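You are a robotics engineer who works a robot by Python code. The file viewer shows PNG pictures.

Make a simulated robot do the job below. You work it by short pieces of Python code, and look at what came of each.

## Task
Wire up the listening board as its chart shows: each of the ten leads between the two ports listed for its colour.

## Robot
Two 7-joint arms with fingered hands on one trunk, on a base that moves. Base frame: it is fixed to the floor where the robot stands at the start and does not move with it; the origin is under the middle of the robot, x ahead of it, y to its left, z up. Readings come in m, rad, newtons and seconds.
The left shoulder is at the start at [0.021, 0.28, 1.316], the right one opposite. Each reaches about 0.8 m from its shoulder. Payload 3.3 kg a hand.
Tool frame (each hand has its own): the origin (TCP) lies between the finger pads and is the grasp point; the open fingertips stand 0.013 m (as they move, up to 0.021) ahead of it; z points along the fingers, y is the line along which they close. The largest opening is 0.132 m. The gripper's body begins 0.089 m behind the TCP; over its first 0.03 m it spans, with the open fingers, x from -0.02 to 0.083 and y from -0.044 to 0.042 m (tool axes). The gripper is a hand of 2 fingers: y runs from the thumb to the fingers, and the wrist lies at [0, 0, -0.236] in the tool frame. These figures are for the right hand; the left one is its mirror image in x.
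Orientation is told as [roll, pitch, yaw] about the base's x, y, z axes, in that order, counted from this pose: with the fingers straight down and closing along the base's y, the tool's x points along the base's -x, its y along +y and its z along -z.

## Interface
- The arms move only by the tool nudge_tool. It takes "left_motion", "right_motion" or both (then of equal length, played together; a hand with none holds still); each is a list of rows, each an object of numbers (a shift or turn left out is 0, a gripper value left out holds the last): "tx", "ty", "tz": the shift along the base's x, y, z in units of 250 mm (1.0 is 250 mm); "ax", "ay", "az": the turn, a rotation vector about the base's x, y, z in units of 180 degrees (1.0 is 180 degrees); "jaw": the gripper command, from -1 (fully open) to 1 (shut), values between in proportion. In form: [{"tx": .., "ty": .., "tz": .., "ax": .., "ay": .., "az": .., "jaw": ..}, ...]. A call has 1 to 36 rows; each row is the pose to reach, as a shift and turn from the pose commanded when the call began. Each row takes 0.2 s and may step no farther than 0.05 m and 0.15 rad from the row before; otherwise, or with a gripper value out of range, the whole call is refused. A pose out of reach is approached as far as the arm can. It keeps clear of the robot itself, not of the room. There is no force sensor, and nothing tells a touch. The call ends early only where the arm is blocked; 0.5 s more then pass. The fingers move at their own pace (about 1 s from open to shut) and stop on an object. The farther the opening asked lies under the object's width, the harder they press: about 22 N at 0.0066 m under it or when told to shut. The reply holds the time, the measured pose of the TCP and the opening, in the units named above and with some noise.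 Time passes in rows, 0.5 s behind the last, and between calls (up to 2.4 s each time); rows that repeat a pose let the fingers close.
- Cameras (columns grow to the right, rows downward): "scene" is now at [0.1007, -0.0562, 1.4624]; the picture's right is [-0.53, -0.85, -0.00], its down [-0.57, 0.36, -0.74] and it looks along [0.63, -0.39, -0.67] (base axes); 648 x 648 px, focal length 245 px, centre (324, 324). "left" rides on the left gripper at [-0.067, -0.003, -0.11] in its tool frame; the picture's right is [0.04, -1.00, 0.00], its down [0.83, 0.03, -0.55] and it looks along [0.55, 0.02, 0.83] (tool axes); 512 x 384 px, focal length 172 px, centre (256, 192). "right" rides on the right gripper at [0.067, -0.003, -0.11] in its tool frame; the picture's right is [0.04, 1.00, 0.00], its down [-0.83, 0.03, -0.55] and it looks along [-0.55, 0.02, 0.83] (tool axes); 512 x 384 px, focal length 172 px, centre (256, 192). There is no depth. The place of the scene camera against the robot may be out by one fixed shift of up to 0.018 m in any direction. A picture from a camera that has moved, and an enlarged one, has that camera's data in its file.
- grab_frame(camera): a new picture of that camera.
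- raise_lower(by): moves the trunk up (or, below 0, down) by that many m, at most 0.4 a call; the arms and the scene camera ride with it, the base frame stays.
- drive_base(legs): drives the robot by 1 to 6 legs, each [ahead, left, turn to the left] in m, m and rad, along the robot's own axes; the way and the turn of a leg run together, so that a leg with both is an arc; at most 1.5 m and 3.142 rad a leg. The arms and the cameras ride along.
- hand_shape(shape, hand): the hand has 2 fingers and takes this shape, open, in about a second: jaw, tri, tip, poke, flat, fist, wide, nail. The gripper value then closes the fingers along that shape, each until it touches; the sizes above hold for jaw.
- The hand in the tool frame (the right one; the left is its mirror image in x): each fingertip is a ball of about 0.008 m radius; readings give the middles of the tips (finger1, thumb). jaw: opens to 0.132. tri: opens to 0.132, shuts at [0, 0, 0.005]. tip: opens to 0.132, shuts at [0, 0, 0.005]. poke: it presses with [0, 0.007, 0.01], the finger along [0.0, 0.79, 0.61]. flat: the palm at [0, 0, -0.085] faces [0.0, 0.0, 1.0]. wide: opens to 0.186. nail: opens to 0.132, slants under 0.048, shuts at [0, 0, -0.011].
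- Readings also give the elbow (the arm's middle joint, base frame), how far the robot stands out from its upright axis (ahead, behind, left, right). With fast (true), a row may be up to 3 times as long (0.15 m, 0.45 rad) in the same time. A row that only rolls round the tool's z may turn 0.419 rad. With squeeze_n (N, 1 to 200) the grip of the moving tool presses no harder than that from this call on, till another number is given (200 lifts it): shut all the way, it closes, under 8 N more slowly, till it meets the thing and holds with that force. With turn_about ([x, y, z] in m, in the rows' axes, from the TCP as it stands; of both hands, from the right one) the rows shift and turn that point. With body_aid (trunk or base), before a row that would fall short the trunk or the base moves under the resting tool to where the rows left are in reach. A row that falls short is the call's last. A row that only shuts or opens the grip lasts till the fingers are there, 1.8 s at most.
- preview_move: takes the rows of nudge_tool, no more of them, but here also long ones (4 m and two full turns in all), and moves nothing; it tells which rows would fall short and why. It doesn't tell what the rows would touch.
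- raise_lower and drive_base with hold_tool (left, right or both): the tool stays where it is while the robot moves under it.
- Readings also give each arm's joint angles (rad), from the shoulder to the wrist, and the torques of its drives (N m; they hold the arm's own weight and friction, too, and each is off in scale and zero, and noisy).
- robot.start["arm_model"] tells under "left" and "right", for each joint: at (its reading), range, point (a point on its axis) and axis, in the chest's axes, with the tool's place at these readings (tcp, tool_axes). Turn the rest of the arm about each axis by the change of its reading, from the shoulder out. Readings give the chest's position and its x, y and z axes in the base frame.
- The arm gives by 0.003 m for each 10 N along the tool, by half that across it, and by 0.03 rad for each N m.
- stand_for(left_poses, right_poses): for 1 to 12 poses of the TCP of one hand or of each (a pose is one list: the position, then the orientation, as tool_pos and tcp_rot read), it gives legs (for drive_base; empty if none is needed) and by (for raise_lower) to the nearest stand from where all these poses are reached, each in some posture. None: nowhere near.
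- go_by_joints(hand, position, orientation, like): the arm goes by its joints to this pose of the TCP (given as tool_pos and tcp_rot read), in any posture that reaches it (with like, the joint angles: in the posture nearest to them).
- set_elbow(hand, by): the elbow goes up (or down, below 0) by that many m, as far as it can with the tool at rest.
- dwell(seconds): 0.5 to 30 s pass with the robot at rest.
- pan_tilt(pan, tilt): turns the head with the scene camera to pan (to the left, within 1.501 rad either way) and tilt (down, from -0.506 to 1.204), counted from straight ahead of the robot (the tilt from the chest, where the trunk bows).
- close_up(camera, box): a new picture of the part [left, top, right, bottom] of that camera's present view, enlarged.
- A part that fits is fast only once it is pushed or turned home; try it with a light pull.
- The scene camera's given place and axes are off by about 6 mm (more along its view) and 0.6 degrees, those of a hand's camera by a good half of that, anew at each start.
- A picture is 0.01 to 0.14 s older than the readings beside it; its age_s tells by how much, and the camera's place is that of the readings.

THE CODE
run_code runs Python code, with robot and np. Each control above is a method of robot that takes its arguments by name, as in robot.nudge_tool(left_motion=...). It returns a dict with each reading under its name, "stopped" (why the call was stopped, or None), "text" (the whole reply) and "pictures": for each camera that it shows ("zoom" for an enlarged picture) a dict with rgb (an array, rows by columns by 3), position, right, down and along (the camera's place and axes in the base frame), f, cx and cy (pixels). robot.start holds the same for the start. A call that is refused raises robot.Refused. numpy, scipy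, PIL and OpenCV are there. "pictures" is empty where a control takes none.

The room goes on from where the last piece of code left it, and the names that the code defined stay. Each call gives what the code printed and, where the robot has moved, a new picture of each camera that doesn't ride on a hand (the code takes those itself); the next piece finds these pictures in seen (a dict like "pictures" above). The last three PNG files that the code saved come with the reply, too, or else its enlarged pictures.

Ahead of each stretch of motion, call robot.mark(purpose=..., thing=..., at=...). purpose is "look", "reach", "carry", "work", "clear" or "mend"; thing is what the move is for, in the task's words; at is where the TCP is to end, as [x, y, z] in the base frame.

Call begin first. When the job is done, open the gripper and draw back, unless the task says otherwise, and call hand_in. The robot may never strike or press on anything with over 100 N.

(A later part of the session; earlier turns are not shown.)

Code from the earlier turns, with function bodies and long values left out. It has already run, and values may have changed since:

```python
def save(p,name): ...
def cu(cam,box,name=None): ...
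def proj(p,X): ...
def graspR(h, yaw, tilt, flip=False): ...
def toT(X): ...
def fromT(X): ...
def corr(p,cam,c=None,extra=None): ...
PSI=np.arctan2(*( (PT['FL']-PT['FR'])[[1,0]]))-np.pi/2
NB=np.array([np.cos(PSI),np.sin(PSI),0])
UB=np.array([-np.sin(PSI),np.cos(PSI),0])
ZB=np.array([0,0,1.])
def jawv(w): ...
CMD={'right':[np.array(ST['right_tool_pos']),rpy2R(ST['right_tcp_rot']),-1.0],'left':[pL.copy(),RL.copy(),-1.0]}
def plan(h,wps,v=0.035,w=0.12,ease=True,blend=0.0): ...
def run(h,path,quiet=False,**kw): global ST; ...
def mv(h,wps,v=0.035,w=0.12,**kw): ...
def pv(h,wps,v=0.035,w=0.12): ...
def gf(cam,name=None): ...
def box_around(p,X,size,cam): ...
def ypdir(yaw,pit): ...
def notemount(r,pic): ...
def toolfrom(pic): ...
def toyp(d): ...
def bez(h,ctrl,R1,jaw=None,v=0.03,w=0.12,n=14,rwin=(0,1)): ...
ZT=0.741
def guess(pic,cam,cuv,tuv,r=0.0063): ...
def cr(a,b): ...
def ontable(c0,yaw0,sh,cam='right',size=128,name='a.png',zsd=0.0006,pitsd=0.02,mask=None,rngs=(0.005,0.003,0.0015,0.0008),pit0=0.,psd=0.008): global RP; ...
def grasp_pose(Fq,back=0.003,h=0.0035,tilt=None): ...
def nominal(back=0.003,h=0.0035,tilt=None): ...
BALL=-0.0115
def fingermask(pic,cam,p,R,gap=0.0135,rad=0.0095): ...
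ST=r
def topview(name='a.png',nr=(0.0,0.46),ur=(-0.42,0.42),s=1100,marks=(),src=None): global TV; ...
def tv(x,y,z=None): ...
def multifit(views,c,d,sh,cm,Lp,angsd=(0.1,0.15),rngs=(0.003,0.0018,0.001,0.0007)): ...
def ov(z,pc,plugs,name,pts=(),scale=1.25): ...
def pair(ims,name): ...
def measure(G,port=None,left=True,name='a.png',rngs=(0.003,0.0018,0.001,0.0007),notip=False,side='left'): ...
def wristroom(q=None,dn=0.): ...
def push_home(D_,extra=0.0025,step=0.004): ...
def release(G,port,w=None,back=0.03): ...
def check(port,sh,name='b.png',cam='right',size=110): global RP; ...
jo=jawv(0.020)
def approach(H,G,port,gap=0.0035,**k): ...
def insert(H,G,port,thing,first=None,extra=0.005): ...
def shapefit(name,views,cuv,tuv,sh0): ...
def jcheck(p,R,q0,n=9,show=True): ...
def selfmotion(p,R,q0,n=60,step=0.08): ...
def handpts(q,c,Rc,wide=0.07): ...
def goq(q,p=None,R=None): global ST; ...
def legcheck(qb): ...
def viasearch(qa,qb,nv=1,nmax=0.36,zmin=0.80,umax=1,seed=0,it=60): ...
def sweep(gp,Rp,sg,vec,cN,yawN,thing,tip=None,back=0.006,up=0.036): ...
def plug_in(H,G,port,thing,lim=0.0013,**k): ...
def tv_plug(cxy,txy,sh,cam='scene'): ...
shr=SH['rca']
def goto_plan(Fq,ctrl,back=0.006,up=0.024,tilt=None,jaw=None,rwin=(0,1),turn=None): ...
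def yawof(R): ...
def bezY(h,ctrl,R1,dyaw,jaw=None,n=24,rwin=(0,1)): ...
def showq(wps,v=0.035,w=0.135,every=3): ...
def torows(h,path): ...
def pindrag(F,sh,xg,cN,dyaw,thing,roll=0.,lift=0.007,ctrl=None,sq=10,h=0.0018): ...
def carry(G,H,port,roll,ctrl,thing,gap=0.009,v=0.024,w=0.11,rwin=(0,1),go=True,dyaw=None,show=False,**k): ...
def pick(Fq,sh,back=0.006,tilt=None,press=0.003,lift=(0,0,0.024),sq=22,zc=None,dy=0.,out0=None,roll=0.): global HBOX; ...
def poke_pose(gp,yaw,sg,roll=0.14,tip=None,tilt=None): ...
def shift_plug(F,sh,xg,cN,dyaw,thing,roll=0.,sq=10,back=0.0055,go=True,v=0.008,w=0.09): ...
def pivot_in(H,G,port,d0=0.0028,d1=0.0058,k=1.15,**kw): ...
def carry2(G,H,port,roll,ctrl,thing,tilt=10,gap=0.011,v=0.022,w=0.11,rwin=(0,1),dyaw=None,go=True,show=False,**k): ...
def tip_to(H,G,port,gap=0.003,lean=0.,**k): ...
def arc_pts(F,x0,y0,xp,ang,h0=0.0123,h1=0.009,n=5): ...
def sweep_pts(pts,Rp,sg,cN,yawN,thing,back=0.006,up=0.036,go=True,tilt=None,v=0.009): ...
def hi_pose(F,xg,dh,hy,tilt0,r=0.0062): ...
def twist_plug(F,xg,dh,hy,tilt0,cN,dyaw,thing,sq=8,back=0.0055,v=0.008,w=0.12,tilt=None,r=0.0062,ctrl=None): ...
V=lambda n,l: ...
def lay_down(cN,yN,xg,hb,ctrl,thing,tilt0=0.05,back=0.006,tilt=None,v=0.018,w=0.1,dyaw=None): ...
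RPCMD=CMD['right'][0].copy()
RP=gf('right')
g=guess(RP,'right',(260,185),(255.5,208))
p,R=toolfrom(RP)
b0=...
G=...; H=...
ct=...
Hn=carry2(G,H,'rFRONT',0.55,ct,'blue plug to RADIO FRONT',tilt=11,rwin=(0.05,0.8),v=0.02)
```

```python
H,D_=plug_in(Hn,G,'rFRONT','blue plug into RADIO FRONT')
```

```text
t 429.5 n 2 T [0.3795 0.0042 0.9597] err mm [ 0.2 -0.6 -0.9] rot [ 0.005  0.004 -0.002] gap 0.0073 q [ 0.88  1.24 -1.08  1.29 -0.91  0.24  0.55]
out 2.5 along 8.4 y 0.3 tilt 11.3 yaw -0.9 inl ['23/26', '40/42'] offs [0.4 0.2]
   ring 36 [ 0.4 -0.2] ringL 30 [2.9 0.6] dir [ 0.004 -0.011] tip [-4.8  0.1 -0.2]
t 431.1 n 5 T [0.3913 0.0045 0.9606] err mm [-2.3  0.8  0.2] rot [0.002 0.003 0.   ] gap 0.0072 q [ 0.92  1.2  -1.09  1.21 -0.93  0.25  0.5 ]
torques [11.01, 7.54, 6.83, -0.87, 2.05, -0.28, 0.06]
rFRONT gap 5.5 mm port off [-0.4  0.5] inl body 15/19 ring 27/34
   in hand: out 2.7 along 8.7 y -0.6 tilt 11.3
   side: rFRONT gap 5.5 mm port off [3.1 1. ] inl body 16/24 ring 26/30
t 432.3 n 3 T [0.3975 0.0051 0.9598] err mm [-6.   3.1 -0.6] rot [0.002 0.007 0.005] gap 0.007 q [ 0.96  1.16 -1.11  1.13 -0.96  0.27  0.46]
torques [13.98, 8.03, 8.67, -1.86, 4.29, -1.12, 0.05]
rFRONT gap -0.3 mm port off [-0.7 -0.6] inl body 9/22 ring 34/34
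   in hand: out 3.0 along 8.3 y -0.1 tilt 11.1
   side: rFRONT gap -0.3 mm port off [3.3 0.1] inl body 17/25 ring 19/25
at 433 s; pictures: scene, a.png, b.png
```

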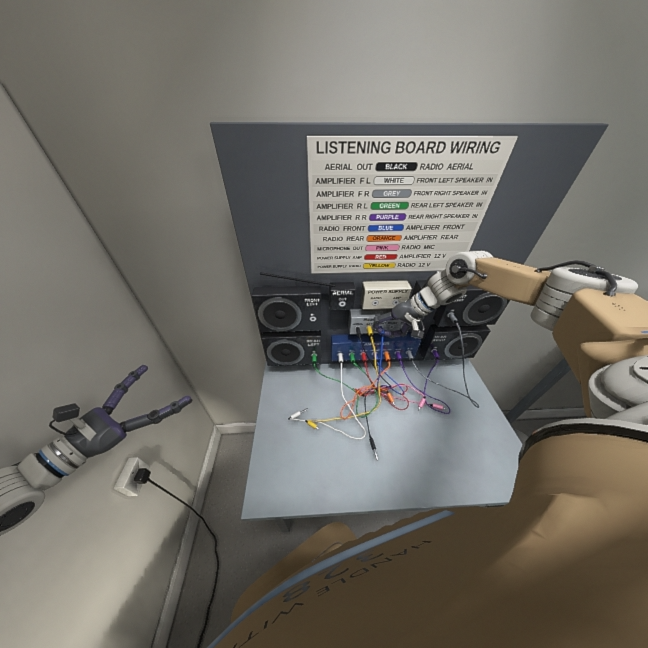

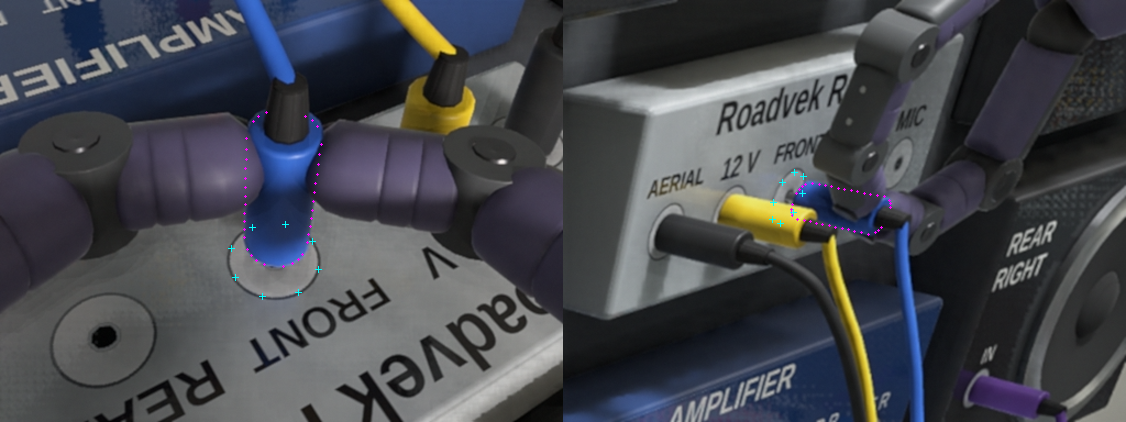

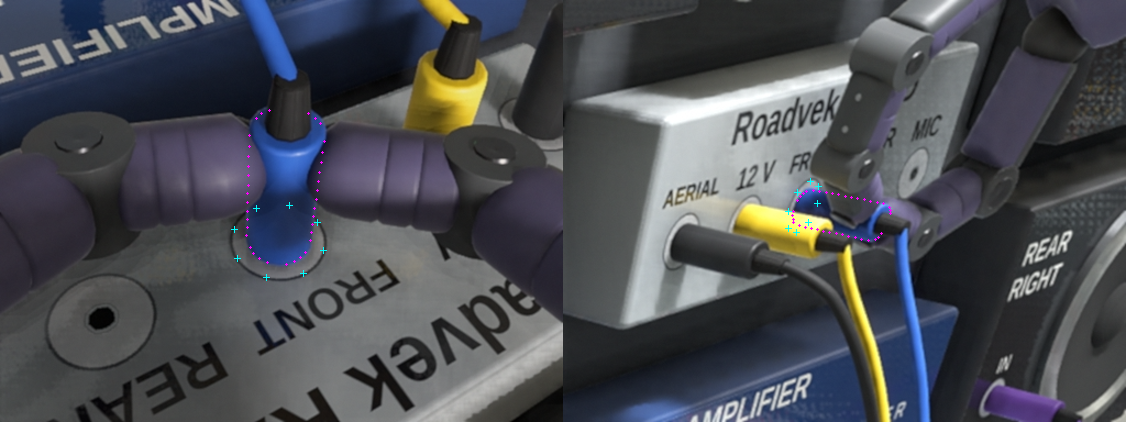

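```python
release(G,'rFRONT');topview('a.png',nr=(0.12,0.44),ur=(-0.26,0.16),s=2500)
Zl=cu('left',box_around(corr(gf('left'),'left'),fromT((0.31,-0.02,0.79)),100,'left'));save(Zl,'c.png')
```

```text
t 435.3 n 8 T [ 0.3484 -0.0132  0.9917] err mm [ 0.6  1.3 -0.4] rot [-0.001  0.    -0.002] gap 0.0208 q [ 0.8   1.43 -1.03  1.56 -0.85  0.23  0.67]
rFRONT gap -0.1 mm port off [-1.2  0.1] inl body 21/38 ring 31/34
at 435 s; pictures: scene, b.png, a.png, c.png
```

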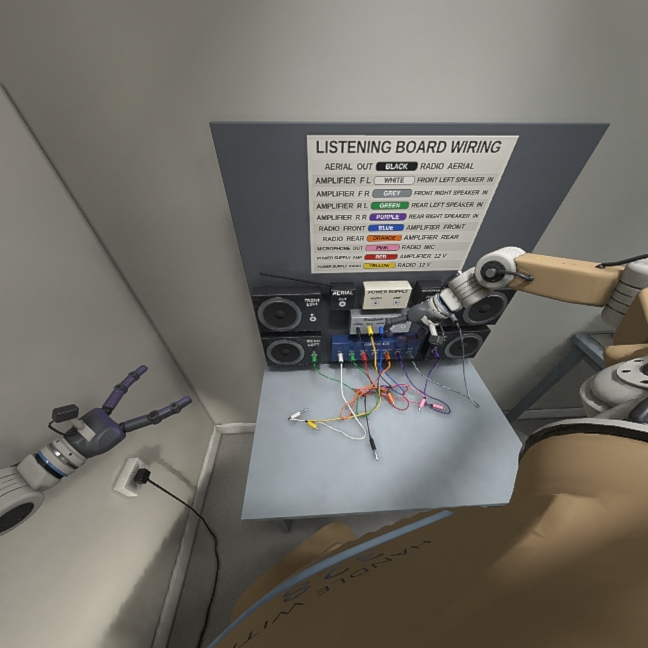

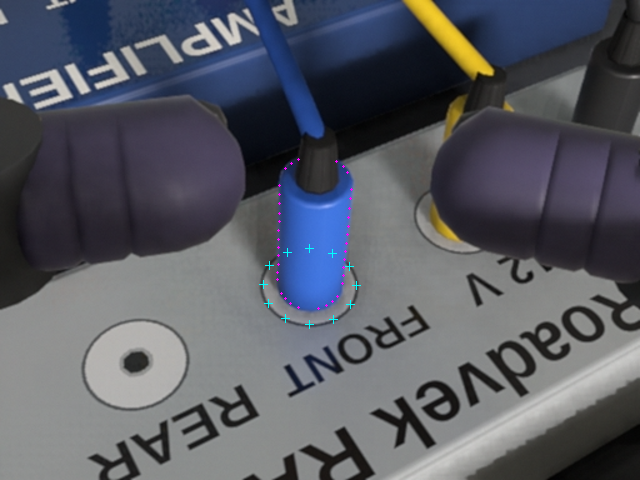

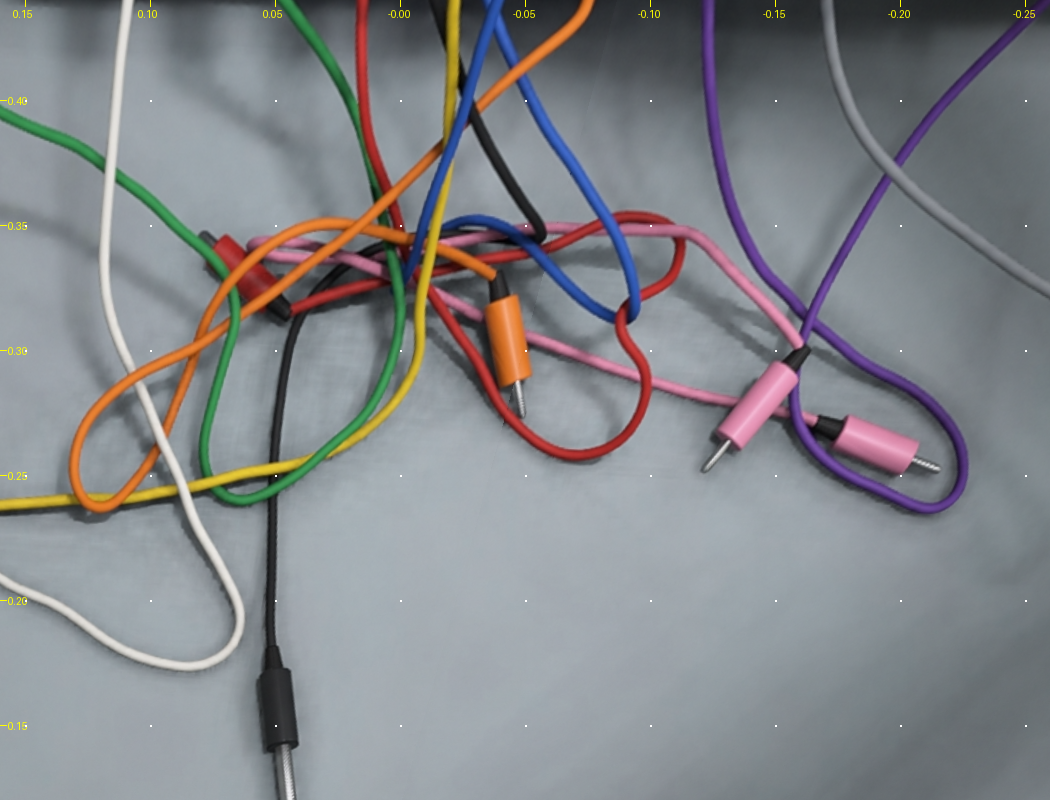

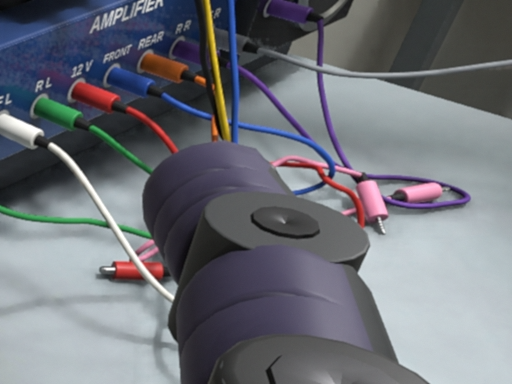

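```python
RP=gf('right');save(RP,'a.png')
c0=tv(509,340,ZT+0.012);print(toT(c0))
Zr=cu('right',box_around(corr(RP,'right'),c0,150,'right'));save(Zr,'b.png')
Zs=cu('scene',box_around(corr(gf('scene'),'scene'),c0,75,'scene'));save(Zs,'c.png')
```

```text
[ 0.304  -0.0436  0.753 ]
at 435 s; pictures: a.png, b.png, c.png
```

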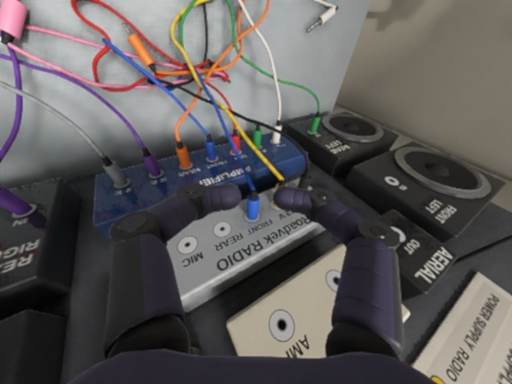

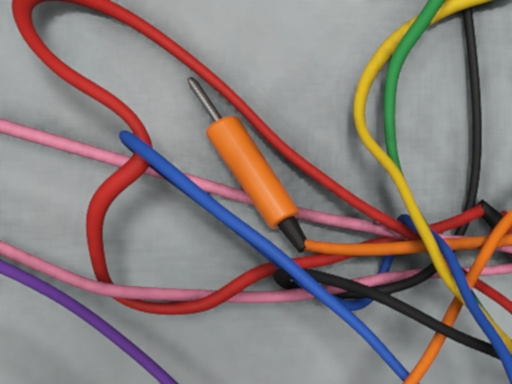

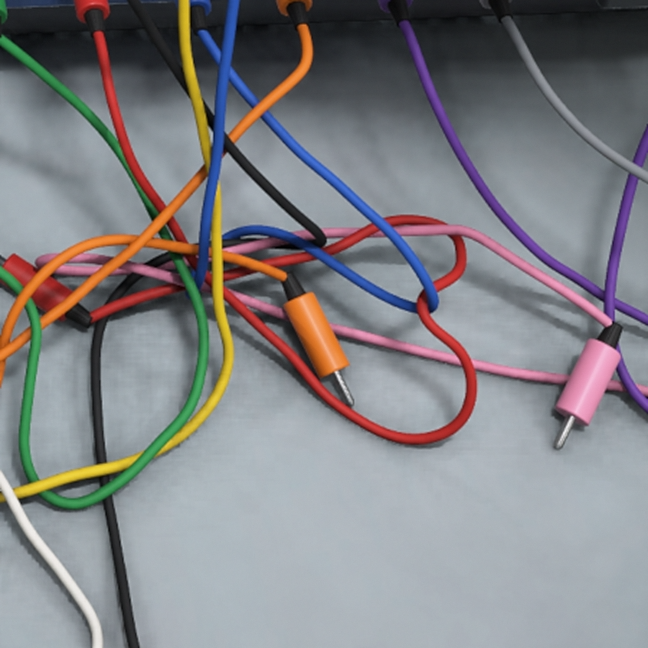

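```python
def ray(pc,u,v):
    d=pc['along']+pc['right']*(u-pc['cx'])/pc['f']+pc['down']*(v-pc['cy'])/pc['f'];return pc['position'],d/np.linalg.norm(d)
def tri(obs):
    A=np.zeros((3,3));b=np.zeros(3)
    for pc,uv in obs:
        o,d=ray(pc,*uv);M=np.eye(3)-np.outer(d,d);A+=M;b+=M@o
    X=np.linalg.solve(A,b);return X,[round(float(np.linalg.norm(cr(X-ray(pc,*uv)[0],ray(pc,*uv)[1]))*1000),1) for pc,uv in obs]
cr_,cs_=corr(Zr,'right'),corr(Zs,'scene')
for nm,a,b in (('tip',(190,79),(351,404)),('boot',(302,247),(288,276)),('blue loop',(124,135),(433,306)),('red boot',(484,206),(88,319))):
    X,e=tri([(cr_,a),(cs_,b)]);print(nm,np.round(toT(X),4),e)
    if nm=='tip':Xt=X
    if nm=='boot':Xb=X
d0=(Xt-Xb)/np.linalg.norm(Xt-Xb);c0=Xb+d0*0.025
oA=multifit([(Zr,cr_,None,None),(Zs,cs_,None,0.002)],c0,d0,shr,c0,np.eye(3)/0.005)
print(toT(oA['c']),oA['yaw']-PSI,oA['pit'],oA['inl'],oA['offs'])
pair([ov(v,pc,[(oA['c'],oA['d'],shr)],None,[],s) for v,pc,s in zip((Zr,Zs),oA['cams'],(1.1,0.65))],'a.png')
```

```text
tip [ 0.2761 -0.0512  0.7406] [0.5, 0.5]
boot [ 0.3219 -0.0346  0.7588] [0.1, 0.1]
blue loop [ 0.2863 -0.0749  0.791 ] [0.5, 0.5]
red boot [0.3136 0.0452 0.7482] [0.3, 0.3]
[ 0.3005 -0.0421  0.7475] 3.4912994296431097 -0.33639611074730497 ['48/53', '42/47'] [-0.0001  0.0019]
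at 435 s; pictures: a.png
```

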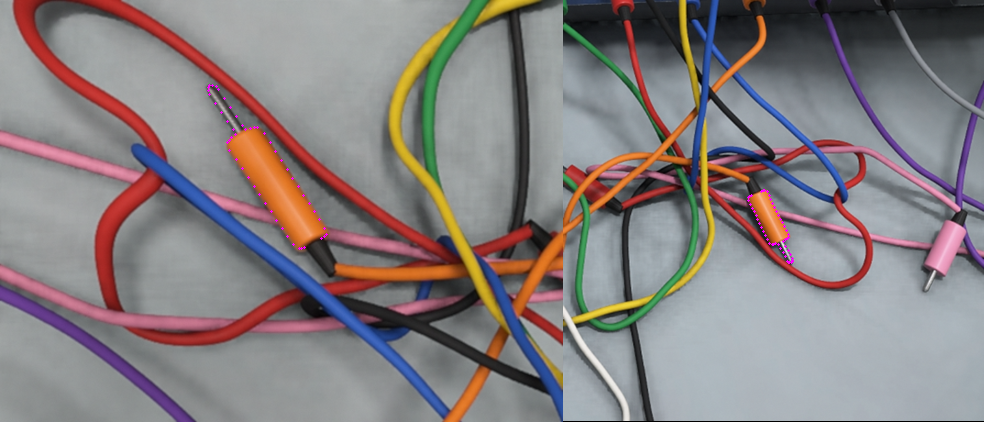

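```python
oc=oA['c']+(oA['c']-cs_['position'])/np.linalg.norm(oA['c']-cs_['position'])*(-0.004);print(toT(oc))
yo=oA['yaw'];do=oA['d'];Rg=graspR('right',yo-np.pi,0.42);g=oc+do*0.008;print(toT(g));g[2]=0.7535
pd=g-Rg[:,2]*BALL;hov=pd-Rg[:,2]*0.03;p0=CMD['right'][0]
wps=bez('right',[p0-NB*0.13,hov-Rg[:,2]*0.10-NB*0.03,hov],Rg,jaw=jawv(0.019),rwin=(0.1,0.9))
RN=graspR('right',PSI+1.45,0.1);pN=fromT((0.185,-0.105,0.742))
w2=wps+[(pd,Rg),(pN,RN)]
showq(w2,w=0.135,every=2);print(pv('right',w2,w=0.135))
```

```text
[ 0.2986 -0.041   0.7508]
[ 0.2915 -0.0435  0.7481]
0 [ 0.331 -0.015  0.991] [ 0.74  1.47 -1.03  1.63 -0.79  0.22  0.7 ] 0.0000 max n 0.343 min z 0.954
2 [ 0.268 -0.023  0.965] [ 0.57  1.61 -1.09  1.95 -0.57 -0.01  0.72] 0.0000 max n 0.276 min z 0.936
4 [ 0.241 -0.037  0.904] [ 0.42  1.54 -1.17  1.99 -0.42 -0.29  0.52] 0.0000 max n 0.255 min z 0.887
6 [ 0.25  -0.047  0.837] [ 0.33  1.34 -1.18  1.82 -0.33 -0.46  0.28] 0.0000 max n 0.270 min z 0.830
8 [ 0.281 -0.047  0.775] [ 0.32  1.11 -1.16  1.5  -0.29 -0.45  0.07] 0.0000 max n 0.305 min z 0.775
10 [ 0.283 -0.049  0.743] [ 0.33  1.02 -1.16  1.3  -0.3  -0.32 -0.11] 0.0000 max n 0.315 min z 0.742
12 [ 0.257 -0.064  0.743] [ 0.33  1.07 -1.18  1.33 -0.37 -0.24 -0.32] 0.0000 max n 0.304 min z 0.740
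14 [ 0.231 -0.079  0.742] [ 0.33  1.11 -1.2   1.34 -0.45 -0.19 -0.55] 0.0000 max n 0.289 min z 0.739
16 [ 0.205 -0.094  0.742] [ 0.35  1.13 -1.22  1.36 -0.54 -0.16 -0.77] 0.0000 max n 0.271 min z 0.740
18 [ 0.185 -0.105  0.742] [ 0.35  1.14 -1.23  1.37 -0.61 -0.17 -0.94] 0.0000 max n 0.254 min z 0.742
18 [ 0.185 -0.105  0.742] [ 0.35  1.14 -1.23  1.37 -0.61 -0.17 -0.94] 0.0000 max n 0.254 min z 0.742
every row is in reach
right fingertips at the last pose, as now bent (base frame): [[0.429, -0.493, 0.752], [0.462, -0.512, 0.753]]
at 435 s; pictures: scene
```

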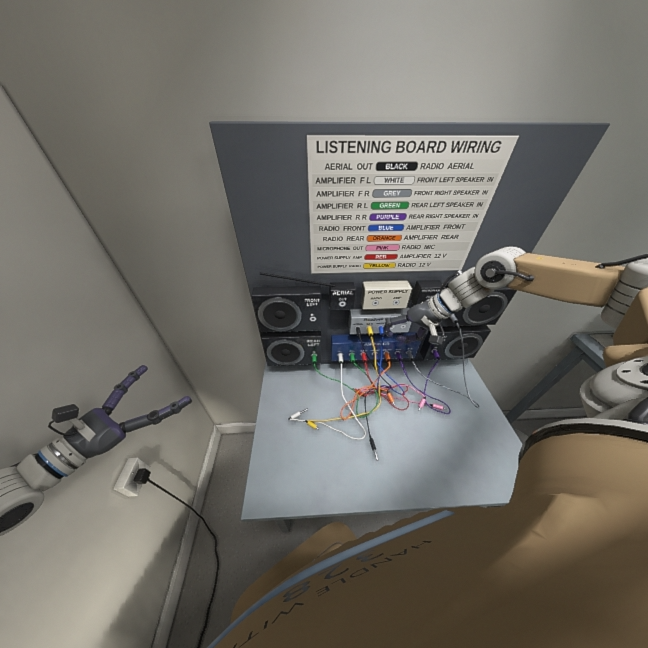

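```python
dh_=ypdir(yo,0);hov=pd+dh_*0.04+ZB*0.022
wps=bez('right',[p0-NB*0.15,hov+ZB*0.09-NB*0.05,hov],Rg,jaw=jawv(0.019),rwin=(0.1,0.9))
robot.mark(purpose='reach',thing='orange plug',at=pd.tolist())
r=mv('right',wps,v=0.03,w=0.12)
RP=gf('right');notemount(ST,RP);save(RP,'b.png');p,R=toolfrom(RP)
Zr=cu('right',box_around(corr(RP,'right'),oc,110,'right'));cr_=corr(Zr,'right')
Zs=cu('scene',box_around(corr(gf('scene'),'scene'),oc,75,'scene'));cs_=corr(Zs,'scene')
pair([ov(v,pc,[(oc,do,shr)],None,[],s) for v,pc,s in zip((Zr,Zs),(cr_,cs_),(1.1,0.65))],'a.png')
```

```text
t 438.0 n 12 T [ 0.2592 -0.0561  0.7642] err mm [ 0.6 -1.  -0.8] rot [0.003 0.003 0.   ] gap 0.0198 q [ 0.45  1.15 -1.48  1.55 -0.13 -0.45  0.15]
at 438 s; pictures: scene, b.png, a.png
```

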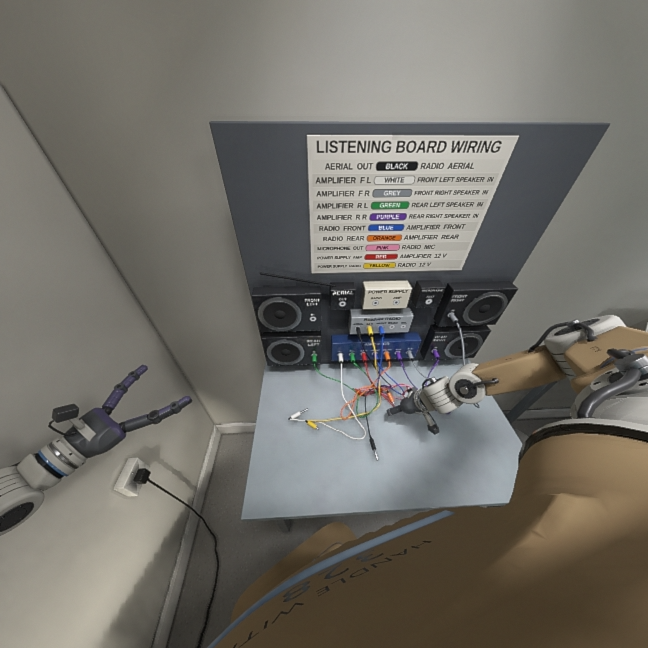

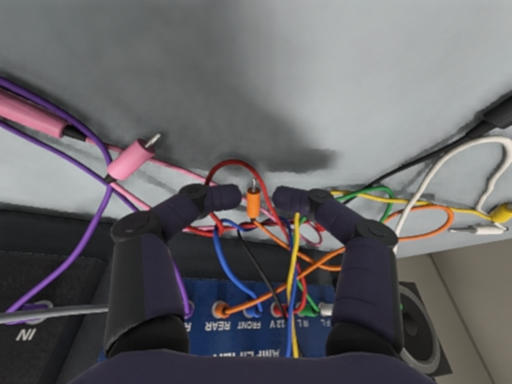

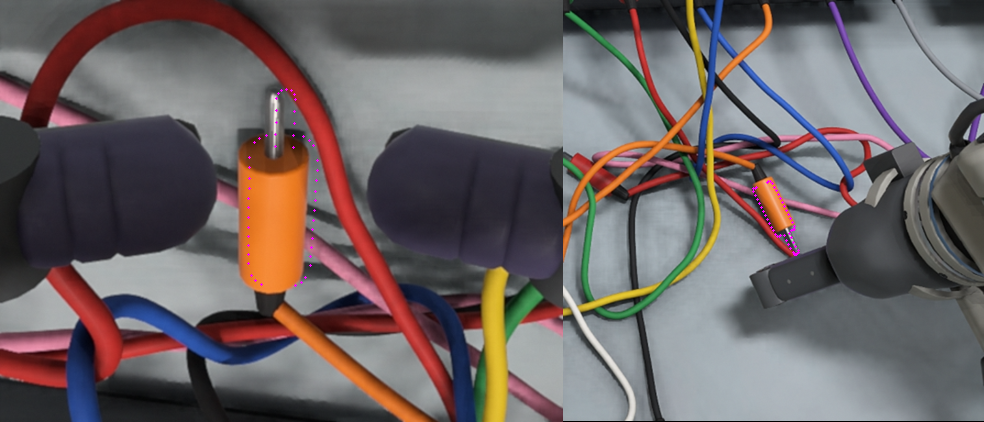

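```python
oB_=multifit([(Zr,cr_,None,None),(Zs,cs_,None,0.002)],oc,do,shr,oc,np.eye(3)/0.004,rngs=(0.004,0.002,0.001,0.0007))
print(toT(oB_['c']),oB_['yaw']-PSI,oB_['pit'],oB_['inl'],oB_['offs'])
save(Zs,'b.png')
def colour_mask(pic,name):
    a=np.asarray(pic['rgb']).astype(float);r,g,b=a[...,0],a[...,1],a[...,2]
    return {'red':(r>90)&(g<0.42*r)&(b<0.45*r)&(abs(g-b)<0.12*r)}[name]
def depth_on(pcA,uv,picB,pcB,name,zr=(0.741,0.80)):
    o,d=ray(pcA,*uv);zs=np.arange(zr[0],zr[1],0.0005);X=o+d*((zs-o[2])/d[2])[:,None];w=proj(pcB,X).astype(int);m=colour_mask(picB,name)
    ok=np.array([0<=x<m.shape[1] and 0<=y<m.shape[0] and m[y,x] for x,y in w]);runs=np.split(np.where(ok)[0],np.where(np.diff(np.where(ok)[0])>1)[0]+1)
    return [X[r].mean(0) for r in runs if len(r)>2]
dh_=ypdir(oB_['yaw'],0);lft=cr(ZB,-dh_)
for uv in ((290,70),(318,120),(335,175),(355,235),(385,290)):
    print(uv,[np.round([(X-oB_['c'])@dh_*1000,(X-oB_['c'])@lft*1000,(X[2]-ZT)*1000],1).tolist() for X in depth_on(cr_,np.array(uv)/1.1,Zs,oB_['cams'][1],'red')])
pair([ov(v,pc,[(oB_['c'],oB_['d'],shr)],None,[],s) for v,pc,s in zip((Zr,Zs),oB_['cams'],(1.1,0.65))],'a.png')
```

```text
[ 0.2983 -0.0429  0.7518] 3.4789386395839608 -0.3818283350733424 ['35/49', '44/48'] [0.0024 0.0023]
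(290, 70) []
(318, 120) [[24.4, 6.8, 5.5]]
(335, 175) [[10.4, 10.9, 7.7]]
(355, 235) [[-8.1, 16.5, 10.2]]
(385, 290) [[-16.1, 23.2, 18.2]]
at 438 s; pictures: b.png, a.png
```

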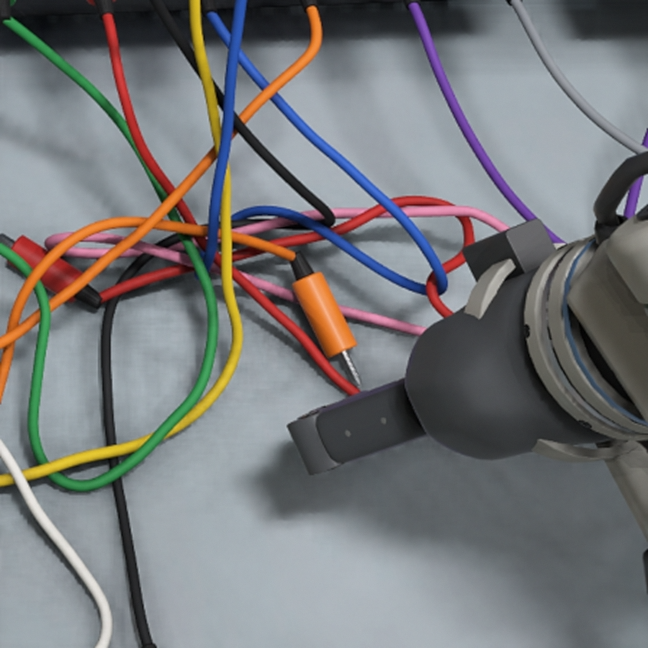

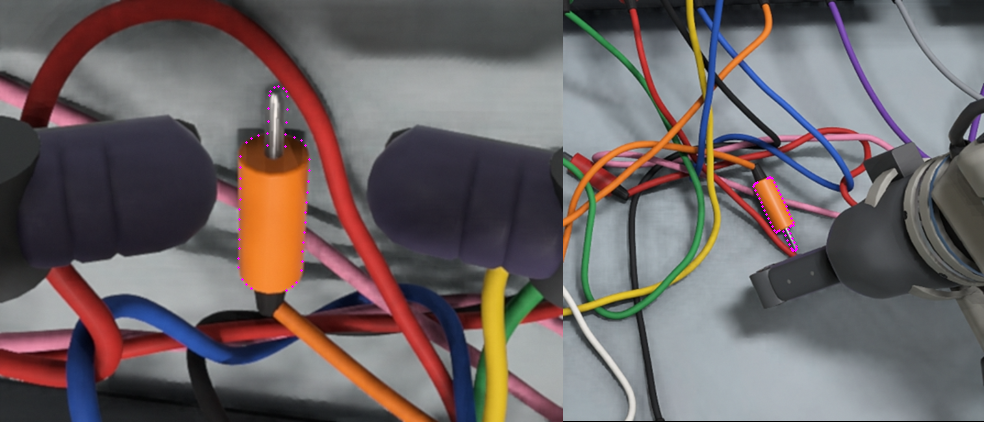

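```python
yo=oB_['yaw'];do=oB_['d'];dh_=ypdir(yo,0);Rg=graspR('right',yo-np.pi,0.42);g=oB_['c']-do*0.002-Rg[:,2]*0.0042-lft*0.0004
err=toolfrom(RP)[0]-CMD['right'][0];pd=g-Rg[:,2]*BALL-err;jn=jawv(0.017)
path=plan('right',[(pd-Rg[:,2]*0.013+dh_*0.008,Rg,jn,0.011),(pd-Rg[:,2]*0.006,Rg,jn,0.007),(pd,Rg,jn,0.005)])+[(pd,Rg,1.0),(pd,Rg,1.0)]
r=run('right',path,squeeze_n=18);save(cu('right',[184,145,328,253]),'c.png')
robot.mark(purpose='work',thing='orange plug: draw it out of the weave',at=pN.tolist())
r=run('right',[(pd+ZB*0.005+dh_*0.002,Rg,1.0),(pd+ZB*0.012+dh_*0.008,Rg,1.0),(pd+ZB*0.018+dh_*0.02,Rg,1.0),(pd+ZB*0.02+dh_*0.03,Rg,1.0)])
save(cu('right',[156,120,356,270]),'a.png');save(gf('right'),'b.png')
```

```text
t 441.1 n 10 T [ 0.3044 -0.0416  0.7471] err mm [-0.1 -0.2  0.6] rot [0.004 0.003 0.003] gap 0.0039 q [ 0.52  1.02 -1.44  1.29 -0.23 -0.35  0.14]
t 443.0 n 4 T [ 0.2771 -0.052   0.7653] err mm [ 0.6 -1.2 -1.2] rot [0.004 0.003 0.003] gap 0.0036 q [ 0.47  1.13 -1.44  1.48 -0.19 -0.42  0.16]
at 443 s; pictures: scene, c.png, a.png, b.png
```

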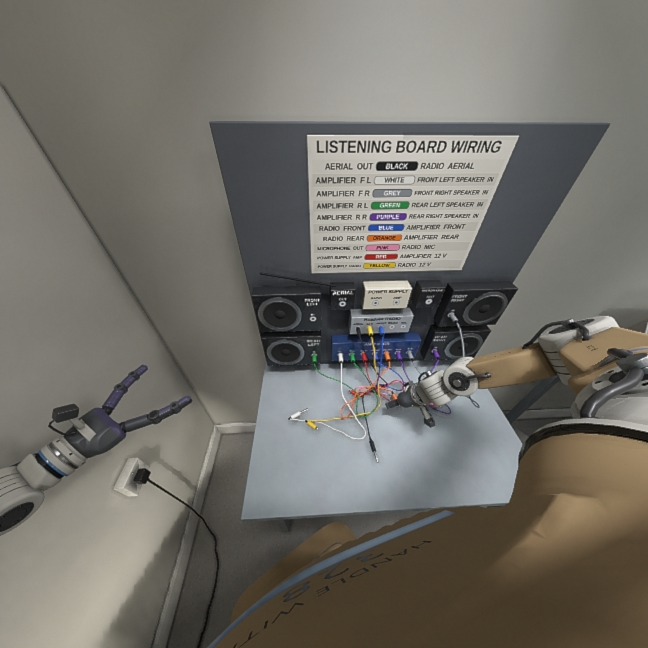

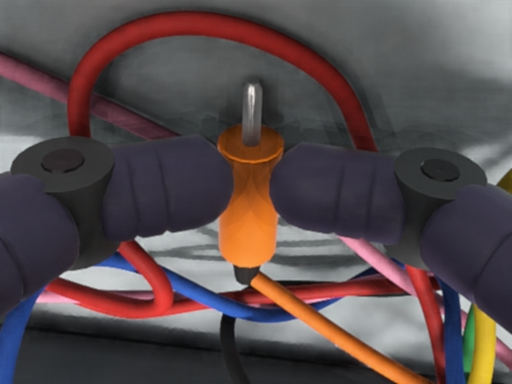

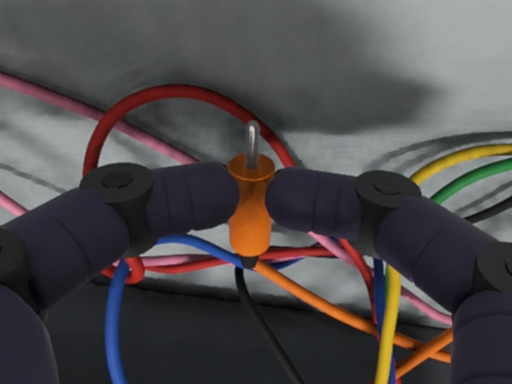

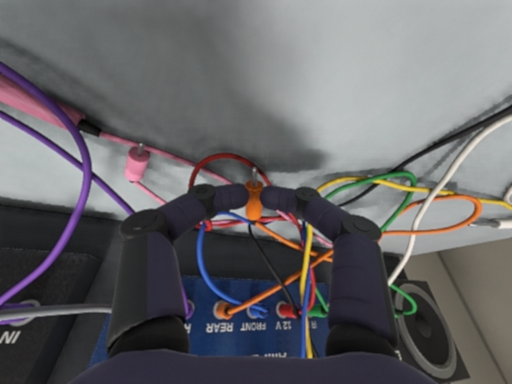

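```python
RP=gf('right');err=toolfrom(RP)[0]-CMD['right'][0];yN=PSI-1.7;RN=graspR('right',yN+np.pi,0.2);g=fromT((0.172,-0.105,0.7528));pN=g-RN[:,2]*BALL-err
wps=bez('right',[fromT((0.22,-0.08,0.762)),fromT((0.12,-0.13,0.755)),fromT((0.11,-0.15,0.752)),pN+ZB*0.004],RN,jaw=1.0,rwin=(0.2,1),n=20)
path=plan('right',wps+[(pN,RN,1.0,0.004)],v=0.012,w=0.1);print(len(path),min(toT(p)[0] for p,_,_ in path))
r=run('right',path)
save(cu('right',[156,120,356,270]),'a.png');save(gf('right'),'b.png')
```

```text
22 0.1373955922897032
t 447.7 n 22 T [ 0.1706 -0.1023  0.7443] err mm [-1.5 -0.8  1.9] rot [0.003 0.005 0.007] gap 0.0002 q [ 0.56  1.21 -1.68  1.44 -0.33 -0.04 -0.82]
at 448 s; pictures: scene, a.png, b.png
```

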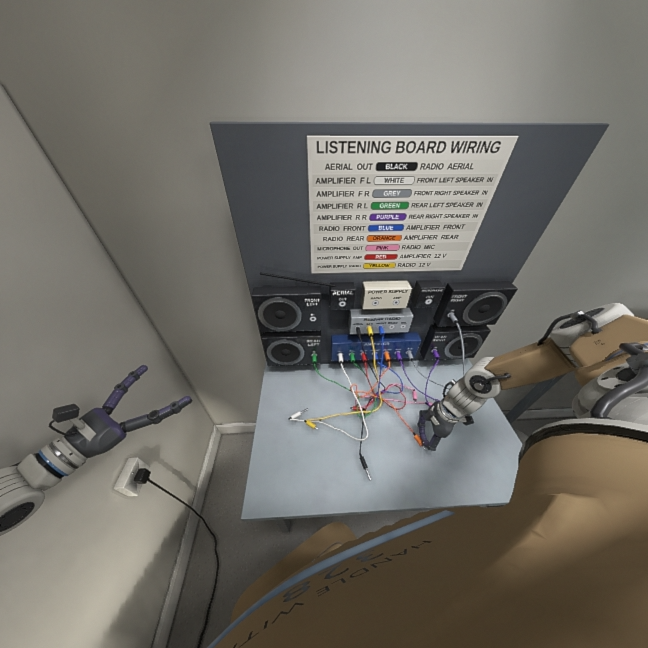

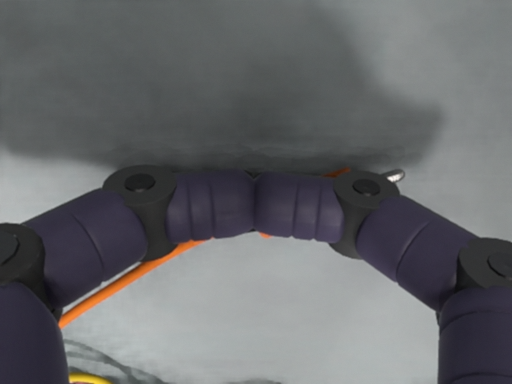

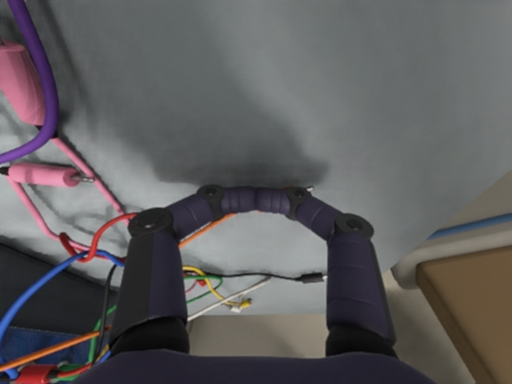

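```python
topview('a.png',nr=(0.06,0.44),ur=(-0.26,0.20),s=2300)
```

```text
at 448 s; pictures: a.png
```

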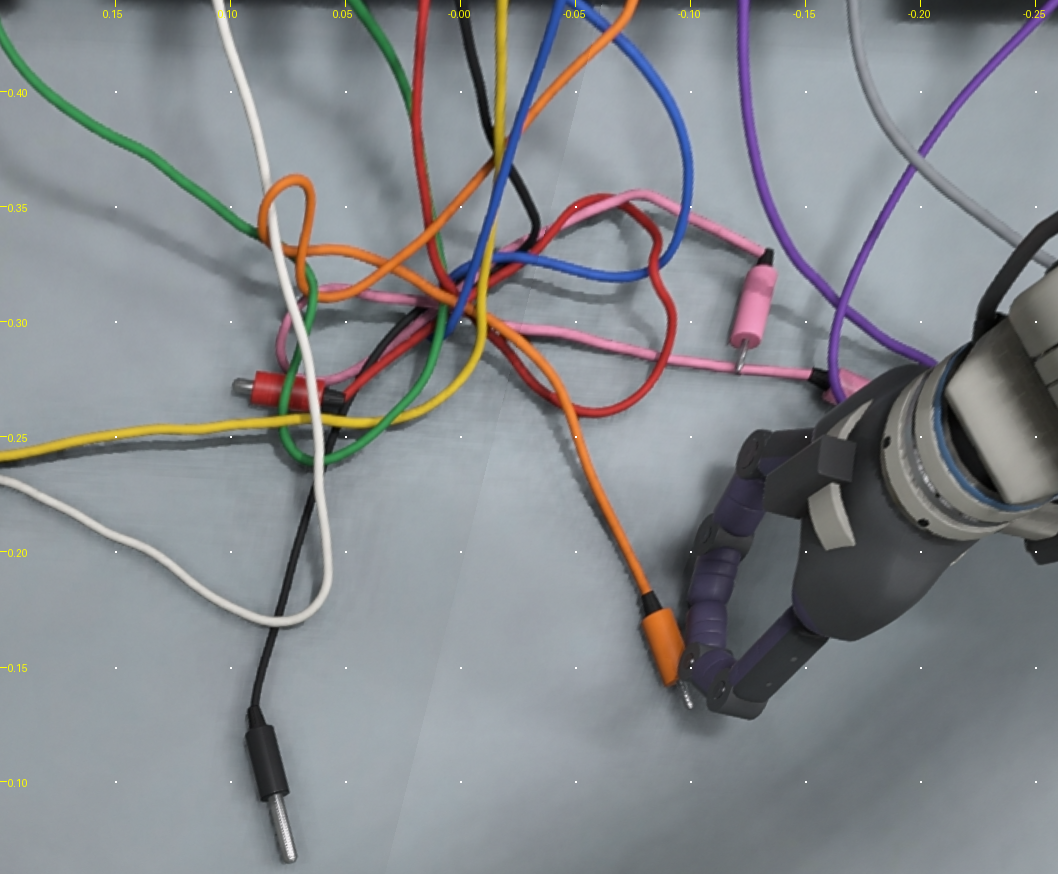

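```python
oA=dict(c=tv(665,646),yaw=toyp(tv(690,705)-tv(650,595))[0] if False else np.arctan2(*(tv(690,705)-tv(650,595))[1::-1]))
print((oA['yaw']-PSI)%(2*np.pi))
tl=np.radians(12);tcp,Rg=grasp_pose(oA,back=0.0065,h=0.0015,tilt=tl);hov=tcp-Rg[:,2]*0.026;p0,R0_,_=CMD['right']
dyw=(oA['yaw']-yawof(R0_))%(2*np.pi);print(dyw)
wps=bezY('right',[p0+ZB*0.04,hov+ZB*0.012,hov],Rg,dyw,jaw=jo,rwin=(0.15,1))
wps=[(p0+ZB*0.012,R0_,1.0,0.012)]+[w_ for w_ in wps if w_[0][2]>p0[2]+0.012]
showq(wps+[(tcp,Rg)],w=0.14);txt=pv('right',wps+[(tcp,Rg)],w=0.14);print(txt)
if 'every row' in txt:
    robot.mark(purpose='reach',thing='orange plug',at=tcp.tolist())
    r=mv('right',wps,v=0.02,w=0.14)
    RP=gf('right');p,R=toolfrom(RP)
    oA=ontable(oA['c'],oA['yaw'],shr,mask=lambda zz:fingermask(zz,'right',p,R,gap=0.018),zsd=0.0008,pitsd=0.01,rngs=(0.006,0.003,0.0015,0.0008))
```

```text
3.4970212160580183
2.055428562468225
0 [ 0.172 -0.101  0.748] [ 0.51  1.21 -1.6   1.43 -0.36 -0.04 -0.84] 0.0000 max n 0.241 min z 0.748
3 [ 0.171 -0.098  0.766] [ 0.5   1.23 -1.47  1.44 -0.53 -0.01 -1.18] 0.0000 max n 0.240 min z 0.766
6 [ 0.17  -0.094  0.772] [ 0.55  1.19 -1.42  1.39 -0.7   0.02 -1.59] 0.0000 max n 0.228 min z 0.772
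9 [ 0.169 -0.091  0.772] [ 0.63  1.13 -1.45  1.34 -0.83  0.   -1.97] 0.0000 max n 0.254 min z 0.772
12 [ 0.168 -0.088  0.77 ] [ 0.73  1.07 -1.55  1.31 -0.9  -0.03 -2.32] 0.0000 max n 0.268 min z 0.770
15 [ 0.168 -0.086  0.764] [ 0.82  1.   -1.68  1.3  -0.92 -0.08 -2.63] 0.0000 max n 0.266 min z 0.764
17 [ 0.163 -0.088  0.738] [ 0.8   0.93 -1.76  1.2  -0.84 -0.06 -2.72] 0.0000 max n 0.258 min z 0.738
every row is in reach
right fingertips at the last pose, as now bent (base frame): [[0.435, -0.481, 0.75], [0.436, -0.47, 0.75]]
t 451.5 n 17 T [ 0.1673 -0.0868  0.7617] err mm [-1.1 -0.5 -1.3] rot [0.005 0.005 0.002] gap 0.0191 q [ 1.03  0.97 -2.05  1.37 -0.78 -0.02 -2.57]
plug T [ 0.1597 -0.0904  0.7485] yaw-board 3.498 pit -0.003 inl 45 50 53
at 451 s; pictures: scene, a.png
```

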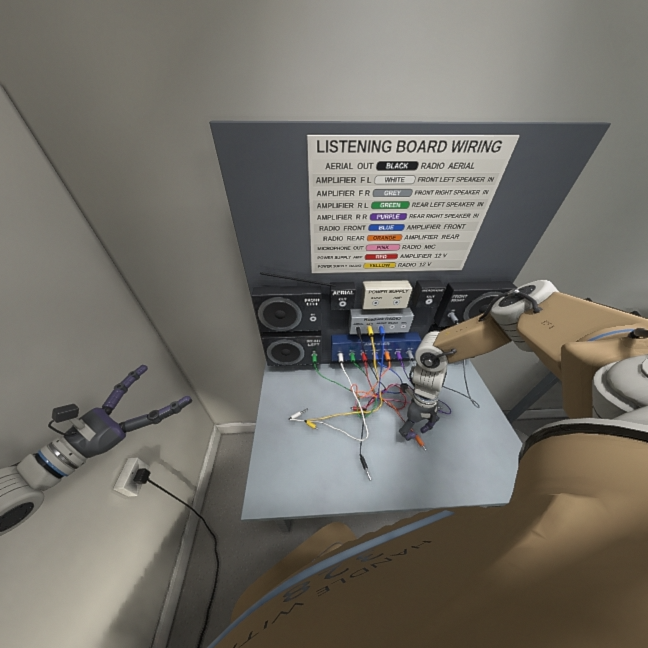

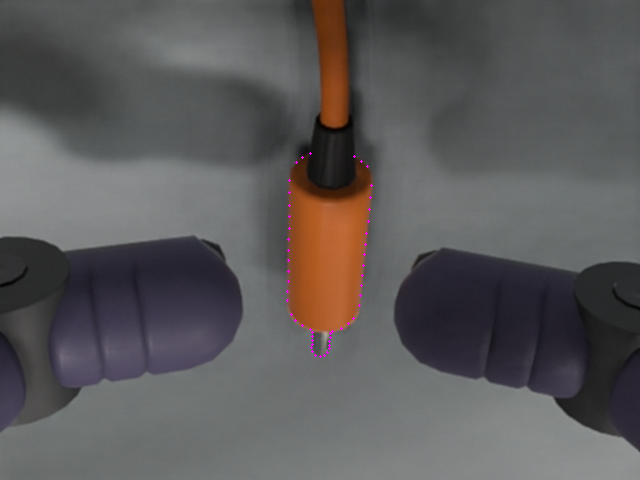

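```python
G=pick(oA,shr,back=0.0068,tilt=tl,zc=0.7475,lift=(0.004,-0.002,0.024))
H=measure(G,left=False,name='b.png')
ct=[lambda p,q:fromT((0.21,-0.075,0.87)),lambda p,q:fromT((0.25,-0.06,0.93)),lambda p,q:fromT((0.28,-0.05,0.96)),lambda p,q:q-NB*0.04-UB*0.008]
dyo=-((oA['yaw']-PSI)%(2*np.pi))
if H['nin'][0]>20:Hn=carry2(G,H,'rREAR',0.55,ct,'orange plug to RADIO REAR',tilt=11,rwin=(0.04,0.85),v=0.02,w=0.135,dyaw=dyo,show=True)
```

```text
t 453.7 n 8 T [ 0.1643 -0.088   0.7361] err mm [1.  0.7 1. ] rot [-0.    -0.    -0.001] gap 0.0111 q [ 0.95  0.91 -2.05  1.26 -0.71  0.   -2.59]
t 454.9 n 4 T [ 0.1693 -0.0905  0.7582] err mm [ 0.7 -1.5 -0.9] rot [-0.002 -0.    -0.001] gap 0.0086 q [ 1.01  0.98 -2.04  1.36 -0.76 -0.02 -2.58]
out 1.2 along 7.9 y -0.5 tilt 12.1 yaw 0.1 inl ['35/38'] offs []
0 [ 0.172 -0.088  0.768] [ 1.01  0.98 -1.99  1.35 -0.81 -0.02 -2.6 ] 0.0000 max n 0.267 min z 0.768
3 [ 0.191 -0.081  0.815] [ 1.04  1.07 -1.8   1.43 -1.02 -0.03 -2.33] 0.0000 max n 0.292 min z 0.811
6 [ 0.21  -0.075  0.852] [ 1.09  1.1  -1.69  1.41 -1.18  0.01 -1.97] 0.0000 max n 0.308 min z 0.845
9 [ 0.228 -0.069  0.883] [ 1.16  1.09 -1.65  1.33 -1.28  0.11 -1.65] 0.0000 max n 0.312 min z 0.871
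12 [ 0.245 -0.063  0.907] [ 1.24  1.08 -1.66  1.21 -1.34  0.23 -1.35] 0.0000 max n 0.307 min z 0.891
15 [ 0.263 -0.057  0.926] [ 1.3   1.07 -1.69  1.09 -1.35  0.37 -1.06] 0.0000 max n 0.330 min z 0.906
18 [ 0.282 -0.052  0.94 ] [ 1.31  1.1  -1.69  1.03 -1.31  0.47 -0.74] 0.0000 max n 0.343 min z 0.915
21 [ 0.301 -0.047  0.949] [ 1.25  1.19 -1.59  1.08 -1.21  0.5  -0.35] 0.0000 max n 0.347 min z 0.921
24 [ 0.321 -0.042  0.955] [ 1.09  1.31 -1.41  1.25 -1.01  0.45  0.12] 0.0000 max n 0.354 min z 0.922
27 [ 0.345 -0.036  0.958] [ 0.87  1.4  -1.25  1.43 -0.73  0.32  0.6 ] 0.0000 max n 0.359 min z 0.922
29 [ 0.374 -0.031  0.958] [ 0.92  1.3  -1.22  1.26 -0.83  0.34  0.54] 0.0000 max n 0.387 min z 0.922
every row is in reach
t 462.1 n 30 T [ 0.3742 -0.0315  0.9595] err mm [ 0.1 -1.1  1. ] rot [ 0.006 -0.001  0.003] gap 0.0064 q [ 1.04  1.33 -1.39  1.29 -0.78  0.36  0.58]
wrist room at home [11. 37.]
out 4.1 along 7.8 y 0.0 tilt 2.5 yaw 0.4 inl ['17/22', '23/31'] offs [ 0.1 -0.3]
   ring 39 [ 1.1 -0.2] ringL 27 [3.8 1.1] dir [-0.071  0.127] tip [-10.1  -1.9   2.6]
at 462 s; pictures: scene, c.png, b.png, a.png
```

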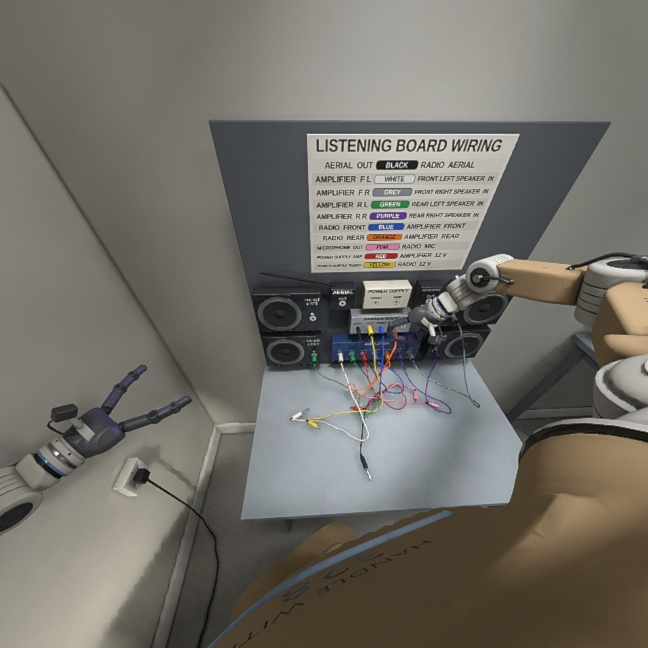

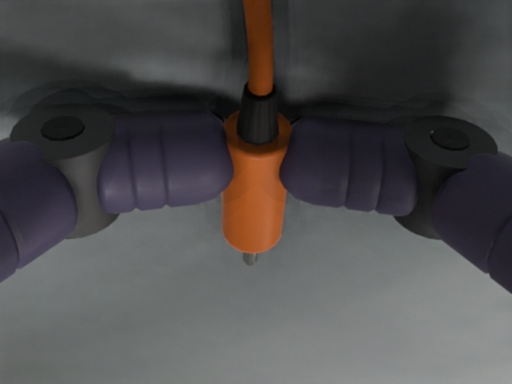

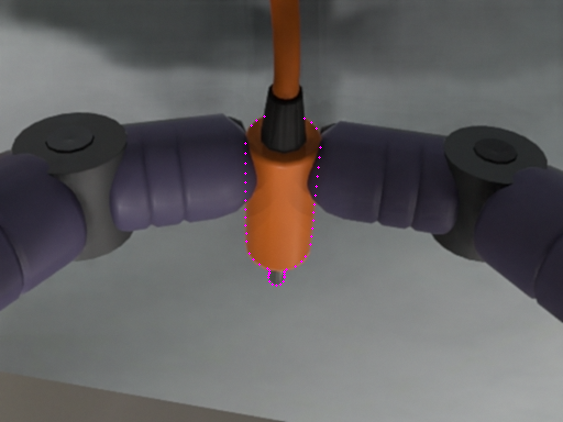

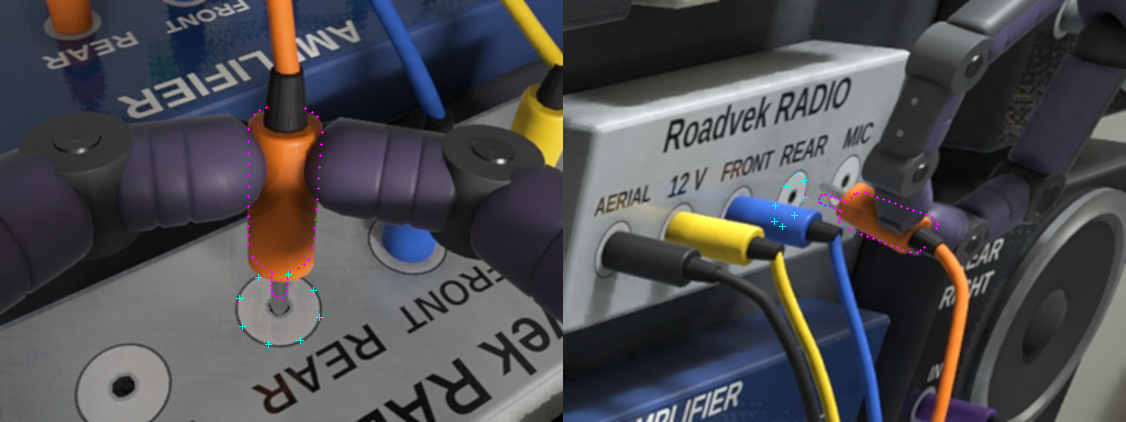

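```python
def seed(G,tilt,along,out):
    G['hd']=nominal(tilt=np.radians(tilt))[1];G['along'],G['out']=along,out;G['hc']=np.array([0,0.0002,BALL])+G['hd']*along+np.array([G['hd'][2],0,-G['hd'][0]])*out
seed(G,-7,0.008,0.004)
Hn=measure(G,'rREAR',rngs=(0.004,0.002,0.001,0.0007))
```

```text
out 5.2 along 8.6 y 0.0 tilt -5.1 yaw 0.5 inl ['25/31', '34/40'] offs [0.8 0.3]
   ring 32 [ 1.1 -0.2] ringL 25 [3.8 1.2] dir [-0.138  0.238] tip [-9.6 -3.9  6. ]
at 462 s; pictures: a.png
```

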